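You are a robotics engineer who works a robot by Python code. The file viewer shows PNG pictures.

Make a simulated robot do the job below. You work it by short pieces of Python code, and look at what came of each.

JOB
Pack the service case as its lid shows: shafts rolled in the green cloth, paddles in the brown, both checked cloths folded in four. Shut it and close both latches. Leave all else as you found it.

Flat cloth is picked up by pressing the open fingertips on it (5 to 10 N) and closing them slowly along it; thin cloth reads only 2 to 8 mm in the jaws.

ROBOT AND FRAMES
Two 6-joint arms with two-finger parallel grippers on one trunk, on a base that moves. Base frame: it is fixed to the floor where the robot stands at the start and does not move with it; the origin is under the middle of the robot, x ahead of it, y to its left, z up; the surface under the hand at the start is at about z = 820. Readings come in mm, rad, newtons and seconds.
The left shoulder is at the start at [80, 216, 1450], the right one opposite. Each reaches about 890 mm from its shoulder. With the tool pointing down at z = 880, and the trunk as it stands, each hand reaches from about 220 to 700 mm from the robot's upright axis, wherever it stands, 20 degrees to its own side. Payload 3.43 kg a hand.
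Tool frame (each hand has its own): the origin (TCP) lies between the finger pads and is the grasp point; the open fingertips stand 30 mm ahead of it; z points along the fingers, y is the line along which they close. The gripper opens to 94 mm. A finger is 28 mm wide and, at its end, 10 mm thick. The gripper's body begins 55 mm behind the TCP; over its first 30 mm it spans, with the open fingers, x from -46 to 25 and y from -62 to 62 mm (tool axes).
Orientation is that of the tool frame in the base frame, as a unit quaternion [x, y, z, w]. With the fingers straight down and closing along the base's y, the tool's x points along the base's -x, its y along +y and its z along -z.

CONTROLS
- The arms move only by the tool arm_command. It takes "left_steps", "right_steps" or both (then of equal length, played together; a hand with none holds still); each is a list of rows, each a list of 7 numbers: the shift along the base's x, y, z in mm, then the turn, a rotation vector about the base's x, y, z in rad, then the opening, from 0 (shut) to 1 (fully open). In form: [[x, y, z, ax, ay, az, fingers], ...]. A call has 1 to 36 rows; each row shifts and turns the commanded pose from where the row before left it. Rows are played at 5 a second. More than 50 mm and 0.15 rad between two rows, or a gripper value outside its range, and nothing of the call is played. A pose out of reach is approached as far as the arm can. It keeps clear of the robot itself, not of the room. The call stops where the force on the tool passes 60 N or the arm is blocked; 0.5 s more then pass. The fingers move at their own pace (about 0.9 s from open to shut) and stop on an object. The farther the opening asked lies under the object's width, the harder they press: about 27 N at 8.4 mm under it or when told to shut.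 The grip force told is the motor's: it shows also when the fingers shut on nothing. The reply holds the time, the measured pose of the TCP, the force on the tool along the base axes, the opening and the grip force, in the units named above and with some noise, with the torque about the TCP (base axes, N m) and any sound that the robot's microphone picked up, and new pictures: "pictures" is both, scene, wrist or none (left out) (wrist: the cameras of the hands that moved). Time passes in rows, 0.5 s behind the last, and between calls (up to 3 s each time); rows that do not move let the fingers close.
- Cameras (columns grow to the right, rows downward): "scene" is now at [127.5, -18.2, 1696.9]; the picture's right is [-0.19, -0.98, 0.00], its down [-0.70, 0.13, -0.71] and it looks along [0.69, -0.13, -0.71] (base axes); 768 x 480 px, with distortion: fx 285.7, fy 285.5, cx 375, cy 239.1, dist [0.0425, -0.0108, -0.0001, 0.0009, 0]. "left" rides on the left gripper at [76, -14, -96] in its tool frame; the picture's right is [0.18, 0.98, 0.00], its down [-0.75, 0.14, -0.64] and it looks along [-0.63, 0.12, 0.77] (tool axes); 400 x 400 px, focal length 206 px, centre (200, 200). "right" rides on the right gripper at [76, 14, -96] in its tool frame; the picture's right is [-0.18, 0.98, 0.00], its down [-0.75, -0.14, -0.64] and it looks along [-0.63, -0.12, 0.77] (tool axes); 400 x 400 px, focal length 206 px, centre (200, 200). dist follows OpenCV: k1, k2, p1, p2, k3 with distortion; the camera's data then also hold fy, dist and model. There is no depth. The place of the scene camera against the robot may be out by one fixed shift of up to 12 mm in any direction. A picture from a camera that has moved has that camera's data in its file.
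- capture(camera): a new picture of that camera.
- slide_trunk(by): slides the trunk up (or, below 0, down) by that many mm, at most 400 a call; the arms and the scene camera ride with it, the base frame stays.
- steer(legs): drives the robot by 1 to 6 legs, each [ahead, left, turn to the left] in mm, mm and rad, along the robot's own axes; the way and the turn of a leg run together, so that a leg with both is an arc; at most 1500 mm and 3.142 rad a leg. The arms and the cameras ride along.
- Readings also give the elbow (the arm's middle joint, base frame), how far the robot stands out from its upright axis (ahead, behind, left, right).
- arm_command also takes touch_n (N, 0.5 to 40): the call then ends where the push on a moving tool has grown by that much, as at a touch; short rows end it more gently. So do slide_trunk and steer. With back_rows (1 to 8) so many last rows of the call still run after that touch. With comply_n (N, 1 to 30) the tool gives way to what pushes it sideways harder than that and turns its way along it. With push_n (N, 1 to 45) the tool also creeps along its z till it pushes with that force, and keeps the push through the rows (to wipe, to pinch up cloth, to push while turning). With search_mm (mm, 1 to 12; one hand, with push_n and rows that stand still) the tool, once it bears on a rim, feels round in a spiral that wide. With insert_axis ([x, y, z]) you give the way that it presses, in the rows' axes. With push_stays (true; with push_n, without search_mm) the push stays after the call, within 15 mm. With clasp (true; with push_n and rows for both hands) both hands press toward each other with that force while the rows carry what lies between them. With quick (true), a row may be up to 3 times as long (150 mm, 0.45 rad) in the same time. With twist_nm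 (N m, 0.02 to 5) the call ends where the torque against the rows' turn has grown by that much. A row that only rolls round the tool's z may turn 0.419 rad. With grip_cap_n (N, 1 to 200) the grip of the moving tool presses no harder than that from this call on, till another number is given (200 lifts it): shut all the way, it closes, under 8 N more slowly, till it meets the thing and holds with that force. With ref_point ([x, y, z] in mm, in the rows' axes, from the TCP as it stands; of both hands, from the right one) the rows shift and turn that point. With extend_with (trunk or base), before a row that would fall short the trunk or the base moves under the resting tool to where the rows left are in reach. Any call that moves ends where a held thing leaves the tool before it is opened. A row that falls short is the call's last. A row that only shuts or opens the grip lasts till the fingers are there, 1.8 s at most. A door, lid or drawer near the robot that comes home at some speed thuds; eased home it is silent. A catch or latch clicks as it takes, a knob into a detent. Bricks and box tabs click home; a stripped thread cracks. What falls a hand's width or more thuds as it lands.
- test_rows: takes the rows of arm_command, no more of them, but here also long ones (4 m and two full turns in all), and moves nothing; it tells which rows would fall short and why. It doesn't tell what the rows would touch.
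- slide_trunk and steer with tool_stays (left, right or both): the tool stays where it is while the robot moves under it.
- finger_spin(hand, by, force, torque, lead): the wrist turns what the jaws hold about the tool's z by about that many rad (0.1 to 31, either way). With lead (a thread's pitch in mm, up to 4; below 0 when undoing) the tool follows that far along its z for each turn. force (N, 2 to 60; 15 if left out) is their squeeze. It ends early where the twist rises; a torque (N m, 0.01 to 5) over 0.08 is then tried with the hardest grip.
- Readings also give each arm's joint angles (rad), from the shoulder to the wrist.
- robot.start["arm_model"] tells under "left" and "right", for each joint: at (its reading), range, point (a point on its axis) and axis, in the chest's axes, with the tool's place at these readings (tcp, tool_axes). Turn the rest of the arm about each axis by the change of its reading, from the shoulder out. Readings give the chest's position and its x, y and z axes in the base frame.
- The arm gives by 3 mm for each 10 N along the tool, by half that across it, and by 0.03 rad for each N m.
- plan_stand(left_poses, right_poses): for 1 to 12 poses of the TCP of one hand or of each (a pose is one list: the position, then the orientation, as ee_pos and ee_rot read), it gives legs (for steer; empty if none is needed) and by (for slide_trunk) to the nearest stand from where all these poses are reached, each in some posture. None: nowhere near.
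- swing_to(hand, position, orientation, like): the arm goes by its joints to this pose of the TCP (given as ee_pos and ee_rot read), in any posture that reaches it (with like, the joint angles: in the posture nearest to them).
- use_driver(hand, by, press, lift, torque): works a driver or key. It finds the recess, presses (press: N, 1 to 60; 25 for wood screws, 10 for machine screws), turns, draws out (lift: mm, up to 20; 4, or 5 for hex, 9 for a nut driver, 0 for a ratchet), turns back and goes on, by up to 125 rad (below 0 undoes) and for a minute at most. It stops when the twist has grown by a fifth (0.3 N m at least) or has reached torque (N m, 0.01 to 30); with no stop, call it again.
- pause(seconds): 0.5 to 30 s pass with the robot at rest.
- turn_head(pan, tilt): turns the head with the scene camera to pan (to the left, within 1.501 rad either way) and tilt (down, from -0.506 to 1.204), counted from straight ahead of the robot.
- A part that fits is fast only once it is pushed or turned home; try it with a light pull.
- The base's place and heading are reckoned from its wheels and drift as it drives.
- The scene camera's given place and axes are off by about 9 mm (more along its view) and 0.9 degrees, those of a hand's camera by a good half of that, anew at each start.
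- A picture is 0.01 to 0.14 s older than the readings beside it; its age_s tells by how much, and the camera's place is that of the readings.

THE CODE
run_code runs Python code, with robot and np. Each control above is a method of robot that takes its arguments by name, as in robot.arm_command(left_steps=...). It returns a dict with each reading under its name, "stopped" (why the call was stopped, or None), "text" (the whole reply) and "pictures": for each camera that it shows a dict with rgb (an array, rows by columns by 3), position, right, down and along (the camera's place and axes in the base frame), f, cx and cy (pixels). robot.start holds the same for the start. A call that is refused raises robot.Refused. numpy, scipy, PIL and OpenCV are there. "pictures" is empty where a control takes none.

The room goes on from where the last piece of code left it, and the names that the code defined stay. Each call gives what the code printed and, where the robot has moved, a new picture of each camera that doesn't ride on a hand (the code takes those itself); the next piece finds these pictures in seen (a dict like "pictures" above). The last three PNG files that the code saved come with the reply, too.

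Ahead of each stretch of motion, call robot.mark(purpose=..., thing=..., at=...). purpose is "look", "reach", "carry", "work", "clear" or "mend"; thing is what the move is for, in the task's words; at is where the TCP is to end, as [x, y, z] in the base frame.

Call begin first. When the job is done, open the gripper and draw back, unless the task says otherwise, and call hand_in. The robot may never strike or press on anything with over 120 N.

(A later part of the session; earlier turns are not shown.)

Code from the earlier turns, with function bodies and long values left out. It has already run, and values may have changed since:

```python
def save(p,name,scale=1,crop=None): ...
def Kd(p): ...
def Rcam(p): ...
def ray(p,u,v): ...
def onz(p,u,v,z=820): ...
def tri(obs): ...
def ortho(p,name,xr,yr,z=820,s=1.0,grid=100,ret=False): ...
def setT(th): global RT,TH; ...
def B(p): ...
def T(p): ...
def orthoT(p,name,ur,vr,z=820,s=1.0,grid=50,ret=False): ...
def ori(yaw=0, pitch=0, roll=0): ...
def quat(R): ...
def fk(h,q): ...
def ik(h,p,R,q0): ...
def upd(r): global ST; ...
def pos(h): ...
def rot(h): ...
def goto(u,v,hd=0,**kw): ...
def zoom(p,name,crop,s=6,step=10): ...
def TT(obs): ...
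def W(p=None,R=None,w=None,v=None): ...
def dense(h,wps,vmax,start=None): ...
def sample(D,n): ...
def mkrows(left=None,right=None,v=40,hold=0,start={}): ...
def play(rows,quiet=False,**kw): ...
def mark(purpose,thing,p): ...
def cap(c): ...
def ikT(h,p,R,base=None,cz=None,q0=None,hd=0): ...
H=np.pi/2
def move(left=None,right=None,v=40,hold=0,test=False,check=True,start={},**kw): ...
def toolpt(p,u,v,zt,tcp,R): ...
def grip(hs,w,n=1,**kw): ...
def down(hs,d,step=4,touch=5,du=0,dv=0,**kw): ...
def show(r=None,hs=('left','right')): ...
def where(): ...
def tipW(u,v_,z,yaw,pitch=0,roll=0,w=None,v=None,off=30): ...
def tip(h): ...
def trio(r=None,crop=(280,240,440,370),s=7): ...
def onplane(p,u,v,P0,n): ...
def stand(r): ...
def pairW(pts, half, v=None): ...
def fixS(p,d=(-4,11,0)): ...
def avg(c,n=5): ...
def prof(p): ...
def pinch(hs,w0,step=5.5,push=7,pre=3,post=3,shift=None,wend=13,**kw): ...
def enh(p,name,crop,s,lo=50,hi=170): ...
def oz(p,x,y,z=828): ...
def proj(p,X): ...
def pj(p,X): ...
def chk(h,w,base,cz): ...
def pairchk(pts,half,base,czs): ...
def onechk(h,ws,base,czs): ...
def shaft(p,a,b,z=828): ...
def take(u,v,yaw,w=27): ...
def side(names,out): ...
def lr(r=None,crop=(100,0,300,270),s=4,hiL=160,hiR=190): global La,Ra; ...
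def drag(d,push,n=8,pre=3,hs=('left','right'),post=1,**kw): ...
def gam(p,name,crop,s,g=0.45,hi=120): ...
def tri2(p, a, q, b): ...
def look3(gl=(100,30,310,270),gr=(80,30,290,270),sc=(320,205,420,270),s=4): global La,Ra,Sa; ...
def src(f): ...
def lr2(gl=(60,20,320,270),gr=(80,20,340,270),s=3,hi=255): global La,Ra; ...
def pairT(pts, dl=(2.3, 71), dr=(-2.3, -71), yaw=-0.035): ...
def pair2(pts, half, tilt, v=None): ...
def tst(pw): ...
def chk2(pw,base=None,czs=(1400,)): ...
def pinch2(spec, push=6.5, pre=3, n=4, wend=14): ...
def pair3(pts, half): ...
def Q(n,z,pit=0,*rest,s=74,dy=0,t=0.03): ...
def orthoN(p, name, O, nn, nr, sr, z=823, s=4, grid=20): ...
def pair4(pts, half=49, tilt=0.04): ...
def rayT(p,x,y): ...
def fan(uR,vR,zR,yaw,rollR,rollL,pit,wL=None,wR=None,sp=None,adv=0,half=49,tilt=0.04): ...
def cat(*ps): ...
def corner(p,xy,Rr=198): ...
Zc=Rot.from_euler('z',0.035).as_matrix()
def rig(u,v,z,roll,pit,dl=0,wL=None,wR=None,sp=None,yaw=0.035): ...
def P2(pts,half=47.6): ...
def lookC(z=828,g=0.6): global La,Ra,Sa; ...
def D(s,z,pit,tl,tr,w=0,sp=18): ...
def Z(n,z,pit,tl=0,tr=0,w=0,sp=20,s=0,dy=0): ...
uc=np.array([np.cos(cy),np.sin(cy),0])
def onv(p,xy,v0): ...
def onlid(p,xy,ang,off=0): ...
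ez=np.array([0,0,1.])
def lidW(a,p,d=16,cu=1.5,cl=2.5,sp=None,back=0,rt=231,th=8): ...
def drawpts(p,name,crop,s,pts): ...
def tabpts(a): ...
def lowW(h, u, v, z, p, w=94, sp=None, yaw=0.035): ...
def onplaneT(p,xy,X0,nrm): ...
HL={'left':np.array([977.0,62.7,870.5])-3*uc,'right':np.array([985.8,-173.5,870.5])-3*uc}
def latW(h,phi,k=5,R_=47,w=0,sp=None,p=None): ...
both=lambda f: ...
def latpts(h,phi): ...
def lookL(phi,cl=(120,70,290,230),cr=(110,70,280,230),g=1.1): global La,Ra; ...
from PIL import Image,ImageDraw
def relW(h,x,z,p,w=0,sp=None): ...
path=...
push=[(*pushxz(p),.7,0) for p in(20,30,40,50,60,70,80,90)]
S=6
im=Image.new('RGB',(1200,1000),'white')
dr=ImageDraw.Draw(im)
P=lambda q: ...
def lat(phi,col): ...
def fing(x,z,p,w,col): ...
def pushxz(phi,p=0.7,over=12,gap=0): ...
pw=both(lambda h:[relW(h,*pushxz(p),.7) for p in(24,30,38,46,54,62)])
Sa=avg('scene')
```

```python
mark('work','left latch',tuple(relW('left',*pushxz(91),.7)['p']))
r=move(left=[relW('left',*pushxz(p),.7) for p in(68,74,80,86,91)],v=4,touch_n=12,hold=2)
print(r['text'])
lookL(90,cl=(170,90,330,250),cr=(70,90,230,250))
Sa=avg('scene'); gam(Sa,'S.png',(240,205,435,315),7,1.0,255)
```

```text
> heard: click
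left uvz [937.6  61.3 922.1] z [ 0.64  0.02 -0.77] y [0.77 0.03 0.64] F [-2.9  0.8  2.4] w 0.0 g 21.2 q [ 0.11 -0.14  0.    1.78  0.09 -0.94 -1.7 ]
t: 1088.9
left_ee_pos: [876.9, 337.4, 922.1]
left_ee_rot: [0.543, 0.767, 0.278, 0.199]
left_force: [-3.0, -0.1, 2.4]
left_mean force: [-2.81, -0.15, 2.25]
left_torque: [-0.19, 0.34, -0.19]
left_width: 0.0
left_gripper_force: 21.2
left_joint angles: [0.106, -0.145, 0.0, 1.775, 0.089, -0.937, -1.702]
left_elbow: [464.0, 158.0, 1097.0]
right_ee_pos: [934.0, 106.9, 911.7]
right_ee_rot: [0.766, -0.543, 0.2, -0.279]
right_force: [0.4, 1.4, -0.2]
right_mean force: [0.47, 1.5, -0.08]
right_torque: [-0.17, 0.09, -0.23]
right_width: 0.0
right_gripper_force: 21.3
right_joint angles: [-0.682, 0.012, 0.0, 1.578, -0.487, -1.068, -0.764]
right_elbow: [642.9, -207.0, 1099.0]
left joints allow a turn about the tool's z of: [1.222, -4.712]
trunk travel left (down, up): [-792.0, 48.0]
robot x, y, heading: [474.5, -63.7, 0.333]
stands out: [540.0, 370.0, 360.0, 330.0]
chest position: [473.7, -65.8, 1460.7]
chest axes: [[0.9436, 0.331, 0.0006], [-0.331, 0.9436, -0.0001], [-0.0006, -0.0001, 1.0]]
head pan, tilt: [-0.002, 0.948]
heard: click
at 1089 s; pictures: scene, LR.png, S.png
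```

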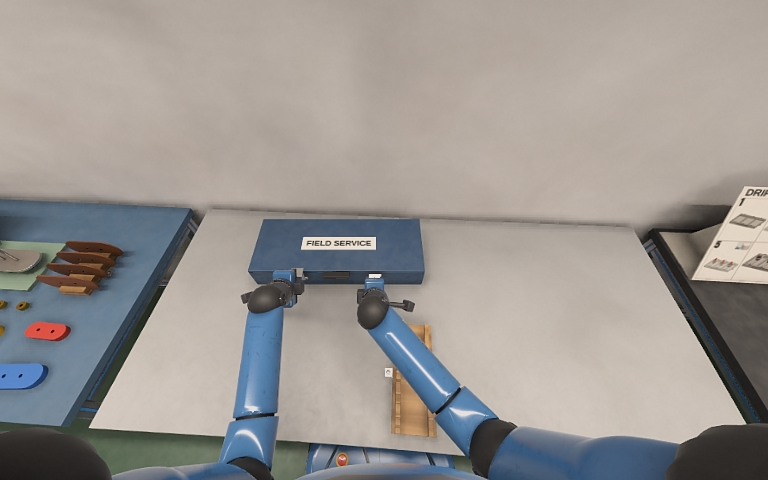

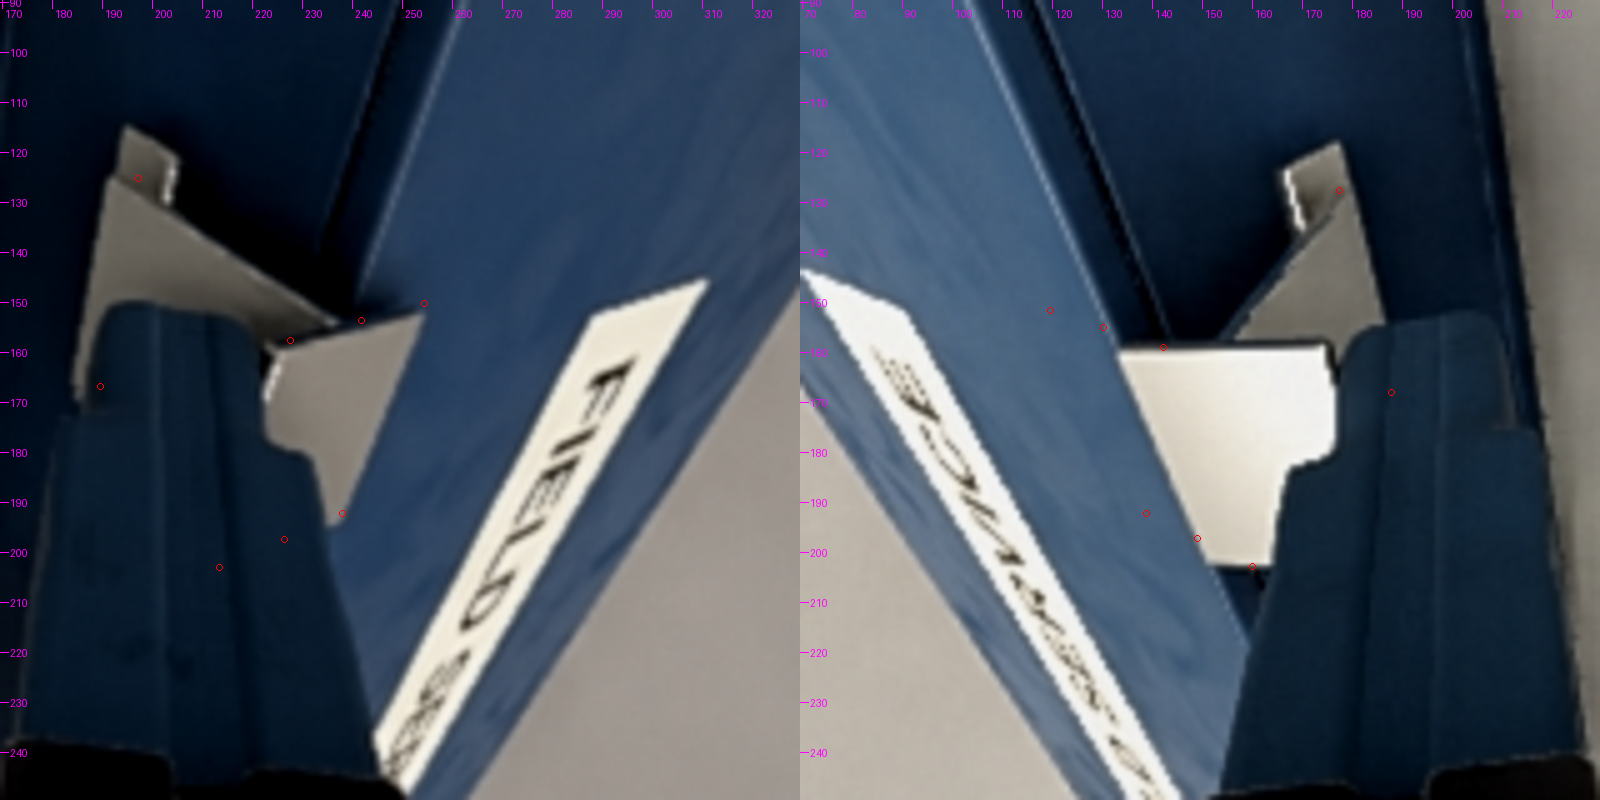

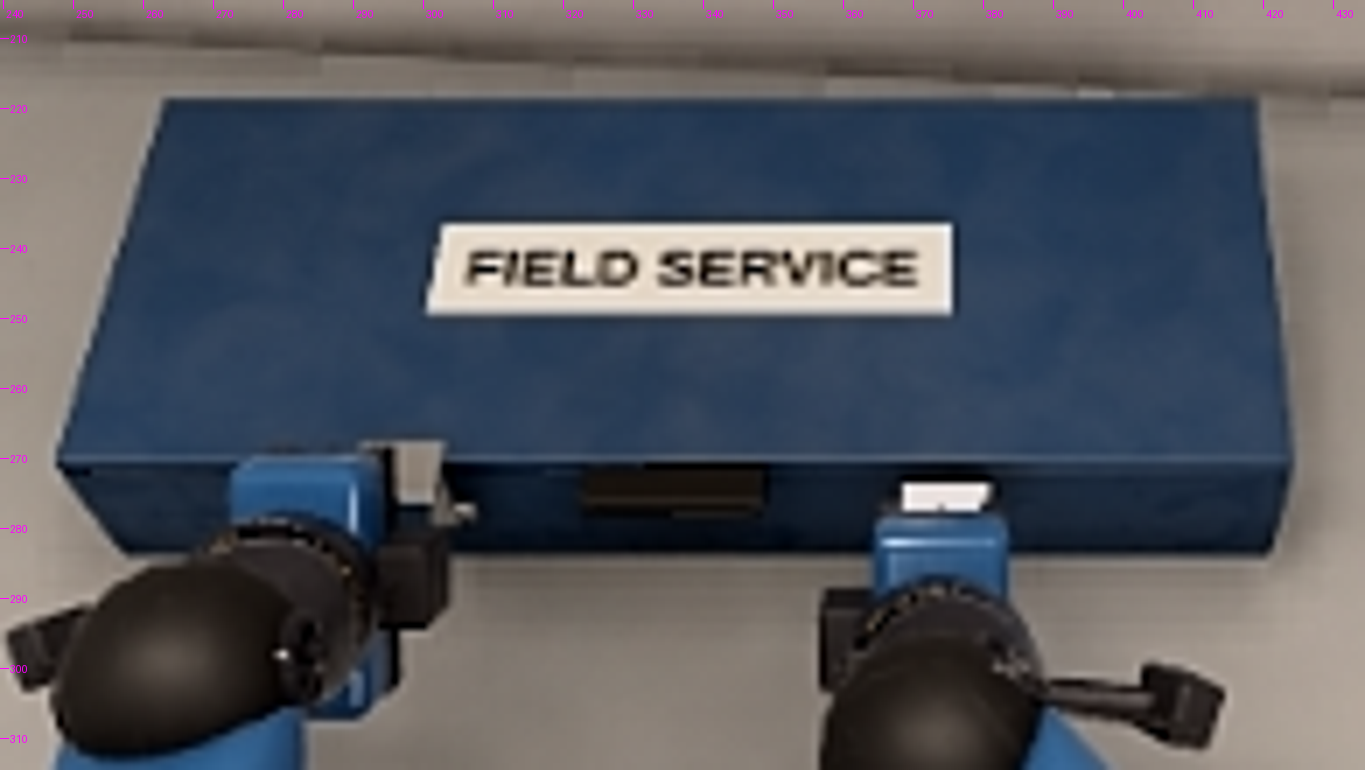

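```python
mark('work','right latch',tuple(relW('right',*pushxz(94),.7)['p']))
r=move(right=[relW('right',*pushxz(p),.7) for p in(68,74,80,86,94)],v=4,touch_n=12,hold=2)
print([l for l in r['text'].split('\n') if 'force' in l or 'torque' in l])
print(np.round(relW('right',*pushxz(94),.7)['p'],1),np.round(relW('left',*pushxz(91),.7)['p'],1)); show()
lookL(90,cl=(170,90,330,250),cr=(70,90,230,250))
Sa=avg('scene'); gam(Sa,'S.png',(240,205,435,315),7,1.0,255)
```

```text
> heard: click
right uvz [ 942.8 -174.9  922.8] z [ 0.64  0.02 -0.77] y [-0.77 -0.03 -0.64] F [-11.8  -2.3  -1.7] w 0.0 g 20.4 q [-0.65  0.06  0.    1.56 -0.46 -1.09 -0.82]
['left_force: [0.1, 0.5, 0.3]', 'left_mean force: [-0.05, 0.13, 1.16]', 'left_torque: [-0.16, 0.55, -0.11]', 'left_gripper_force: 21.1', 'right_force: [-10.6, -5.7, -1.7]', 'right_mean force: [-9.39, -4.9, -1.92]', 'right_torque: [0.09, -0.03, 0.32]', 'right_gripper_force: 20.4']
[ 947.  -174.9  924. ] [940.1  61.4 923.6]
left uvz [937.7  61.3 922.1] z [ 0.64  0.02 -0.76] y [0.76 0.03 0.64] F [0.2 0.4 0.3] w 0.0 g 21.1 q [ 0.1  -0.14  0.    1.77  0.09 -0.94 -1.7 ]
right uvz [ 942.8 -174.9  922.8] z [ 0.64  0.02 -0.77] y [-0.77 -0.03 -0.64] F [-11.8  -2.3  -1.7] w 0.0 g 20.4 q [-0.65  0.06  0.    1.56 -0.46 -1.09 -0.82]
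at 1091 s; pictures: scene, LR.png, S.png
```

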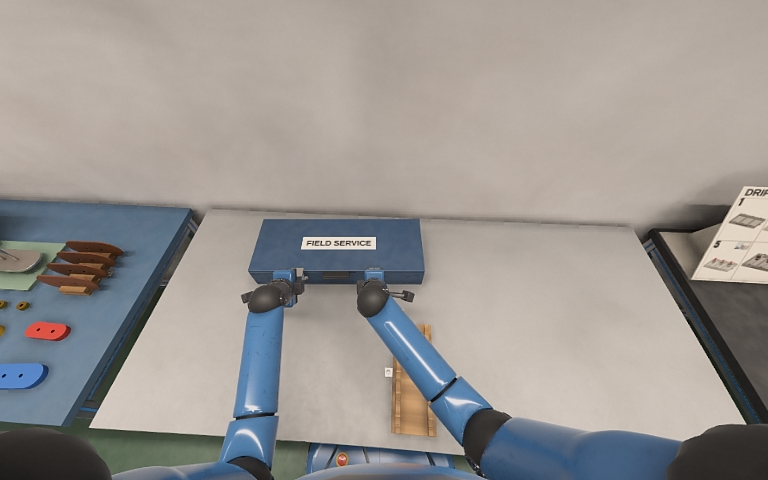

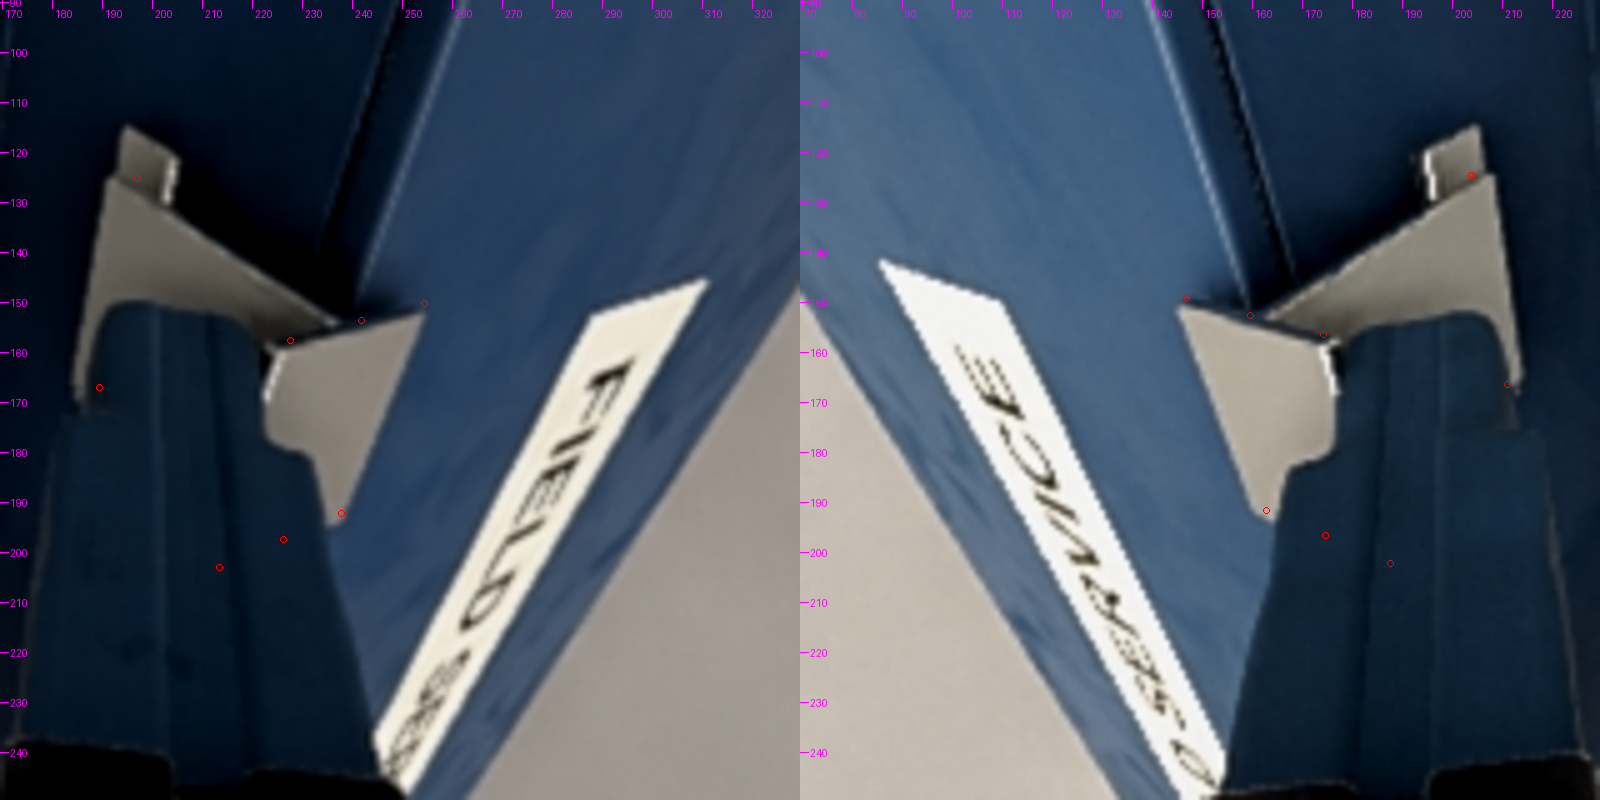

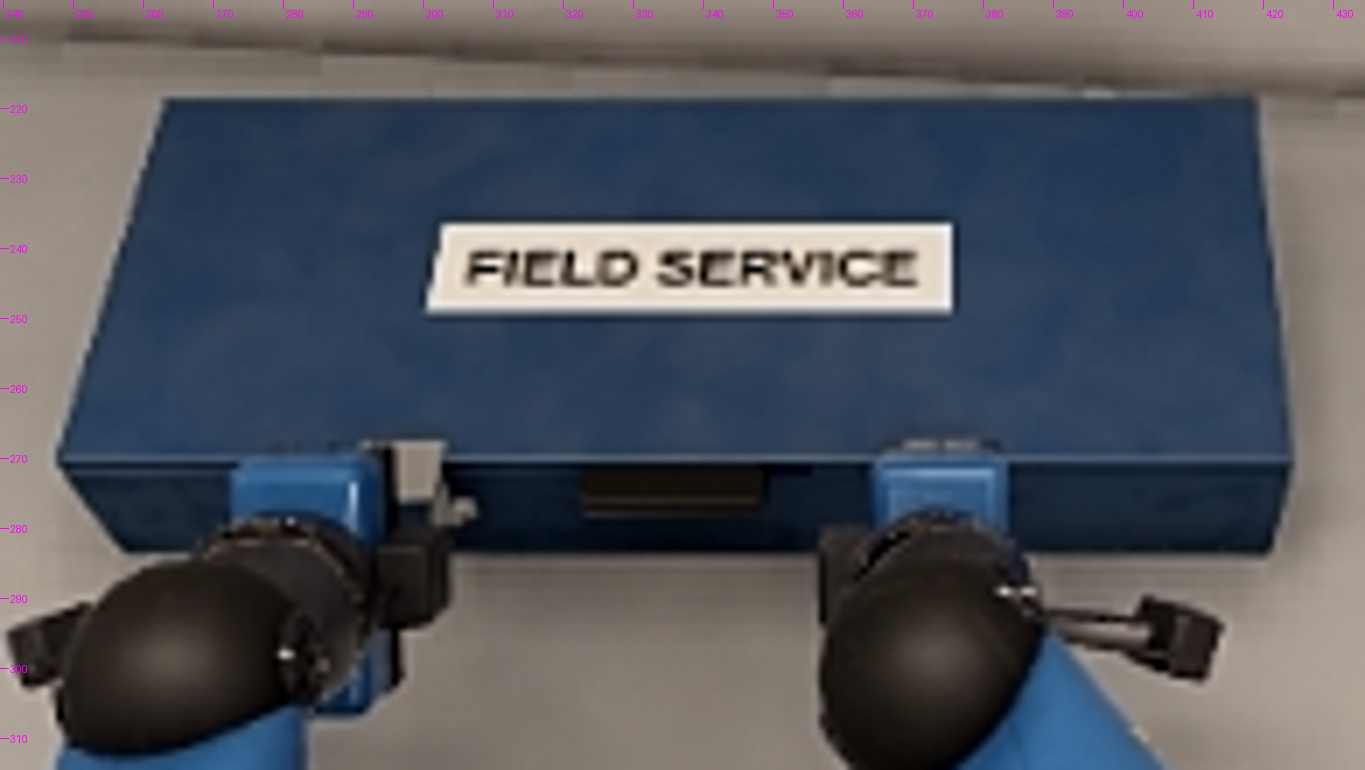

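```python
pw=both(lambda h:[relW(h,-32,28,.7,0,10),relW(h,-70,42,.7,0,25),relW(h,-125,85,.66,60,40),relW(h,-175,135,.6,94,40)])
print(tst(pw))
mark('clear','service case',tuple(pw['left'][-1]['p']))
r=move(**pw,v=35,hold=1)
La=avg('left');Ra=avg('right');Sa=avg('scene')
gam(La,'L.png',(0,0,400,400),2,1.0,255);gam(Ra,'R.png',(0,0,400,400),2,1.0,255);side(['L.png','R.png'],'LR.png')
gam(Sa,'S.png',(240,205,435,315),7,1.0,255)
```

```text
every row is in reach
left uvz [ 784.8   55.6 1031.1] z [ 0.56  0.03 -0.83] y [0.83 0.03 0.56] F [ 1.4  2.7 -0.5] w 94.1 g 0.1 q [ 0.18 -0.51  0.    2.43  0.1  -1.33 -1.74]
right uvz [ 791.5 -180.2 1030.4] z [ 0.57  0.03 -0.82] y [-0.82 -0.02 -0.57] F [ 0.3  0.  -0.4] w 93.4 g 0.0 q [-0.95 -0.18  0.    2.18 -0.48 -1.61 -0.74]
at 1093 s; pictures: scene, LR.png, S.png
```

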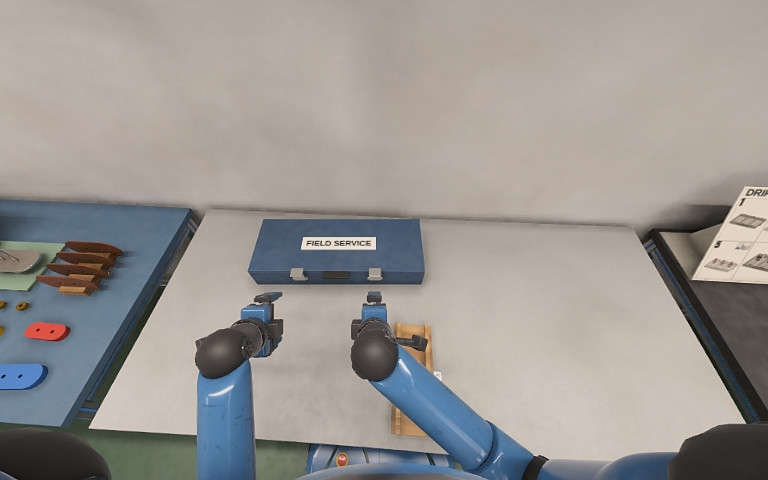

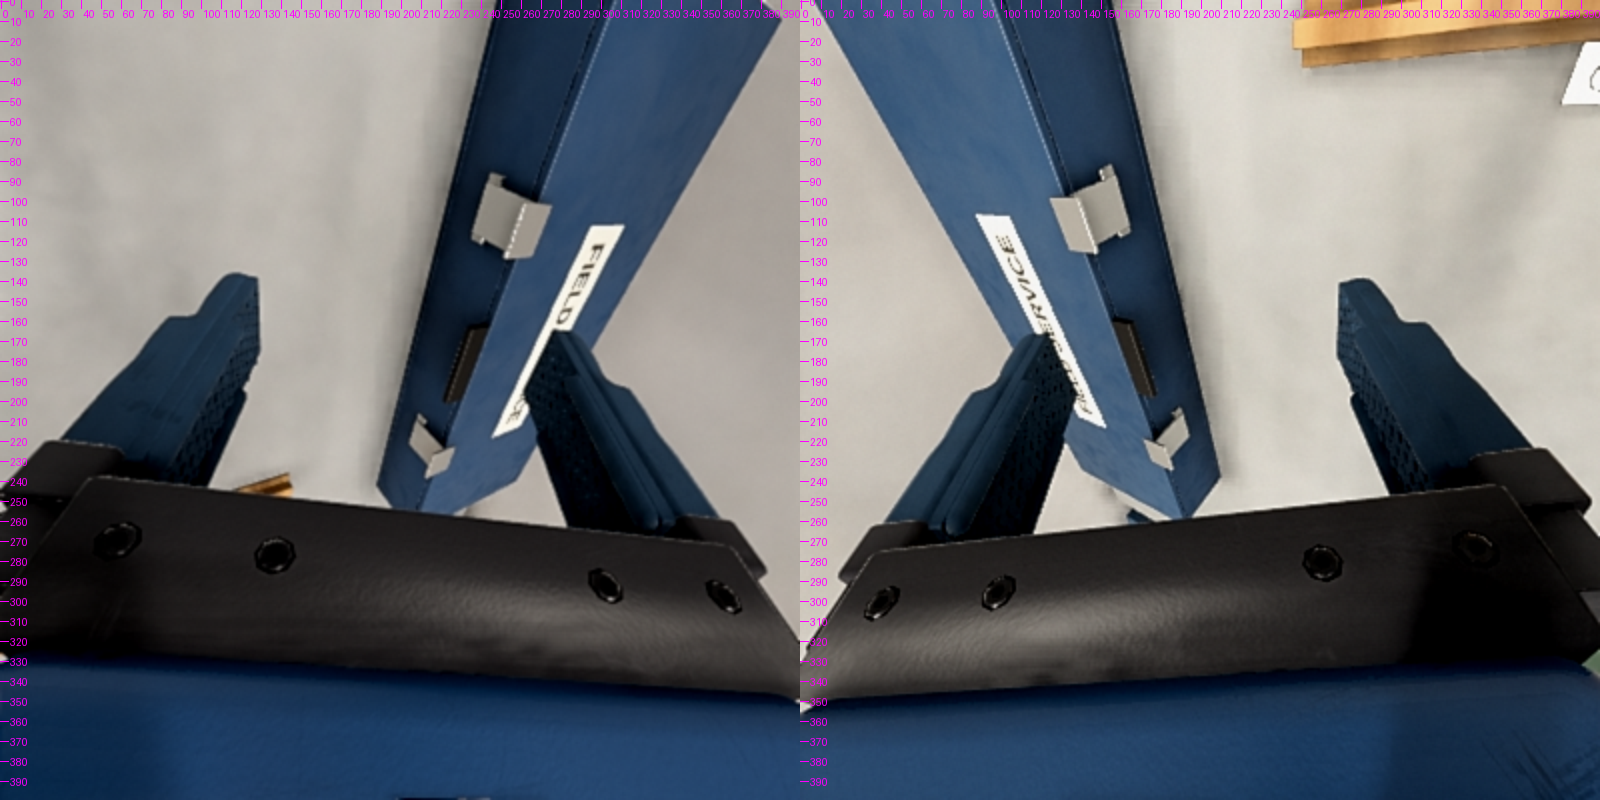

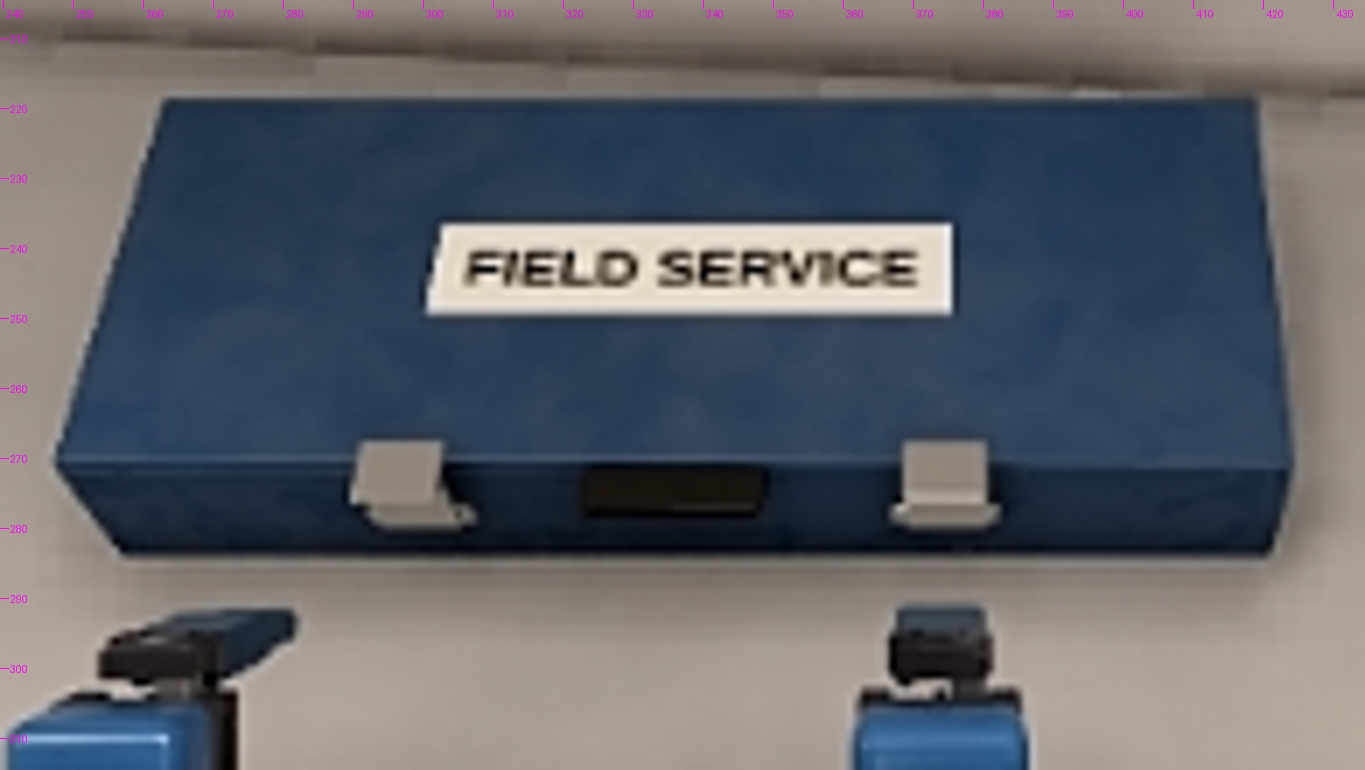

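```python
a=Image.fromarray(np.array(robot.start['pictures']['scene']['rgb']).astype('uint8')).resize((1536,960),Image.LANCZOS); a.save('first.png')
b=Image.fromarray(np.clip(np.array(Sa['rgb']),0,255).astype('uint8')).resize((1536,960),Image.LANCZOS); b.save('last.png')
```

```text
at 1093 s; pictures: first.png, last.png
```

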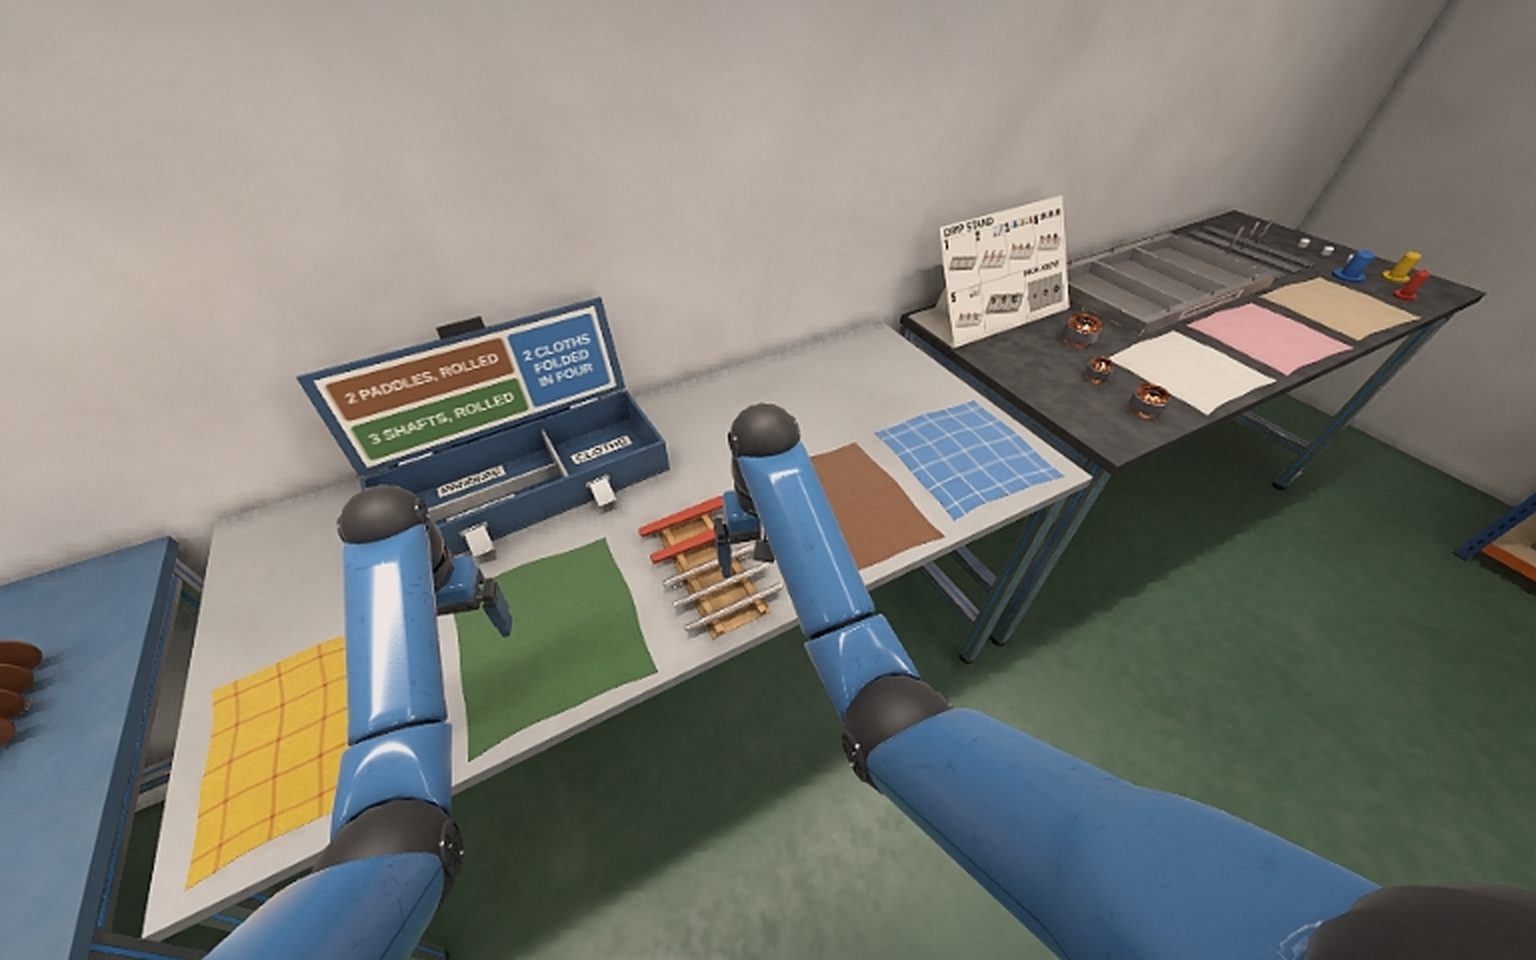

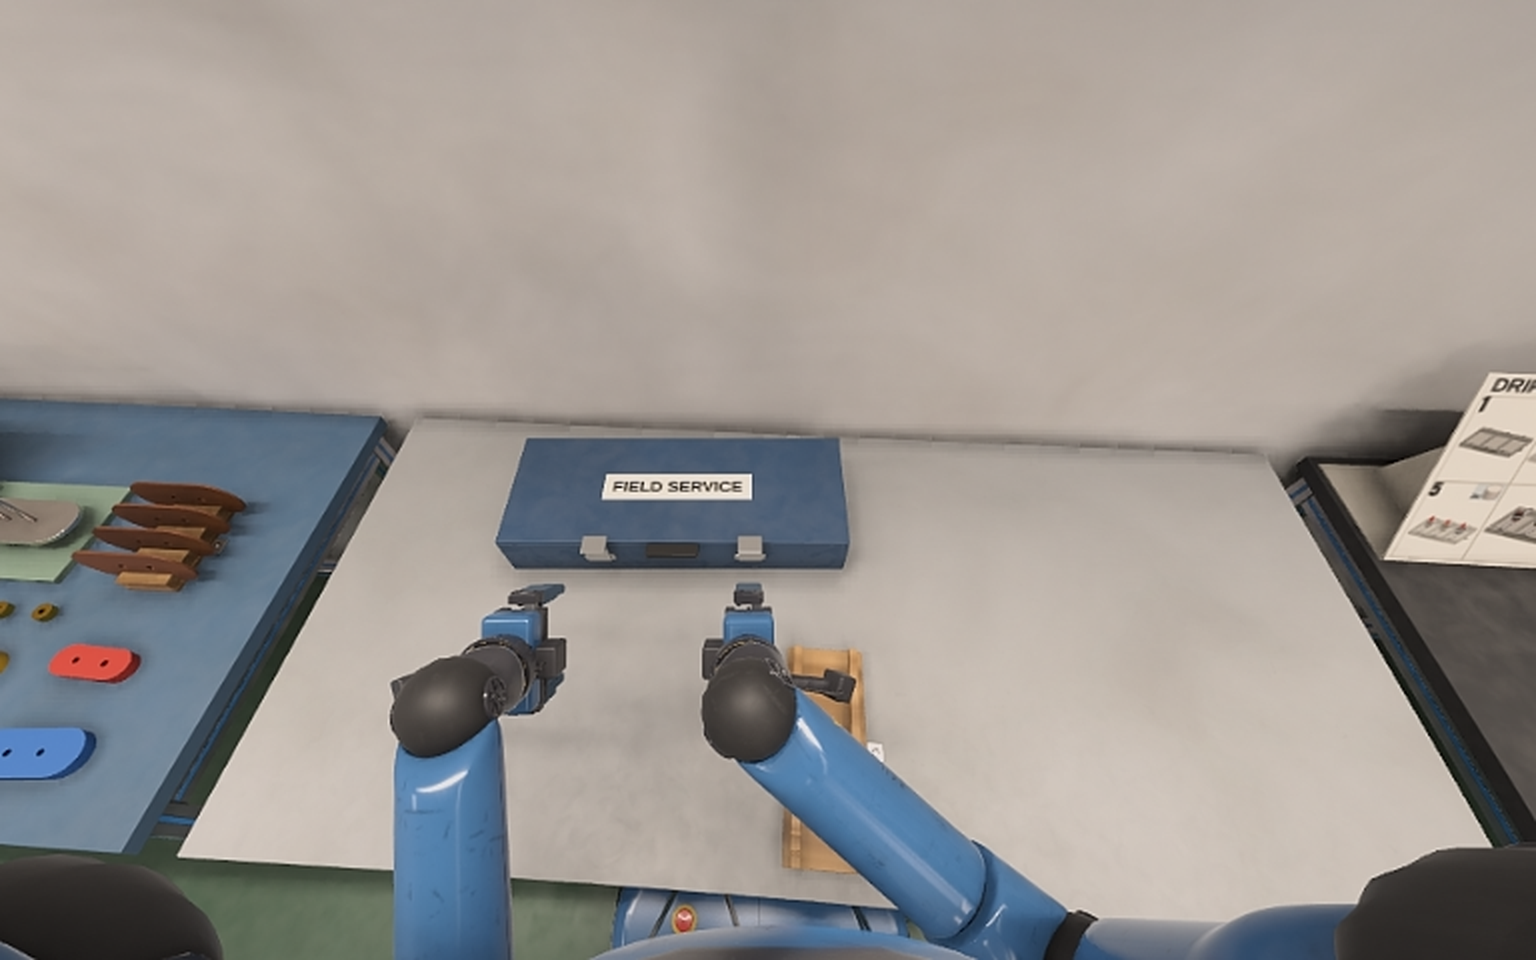

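Request:
hand_in()

```text
Handed in.
```

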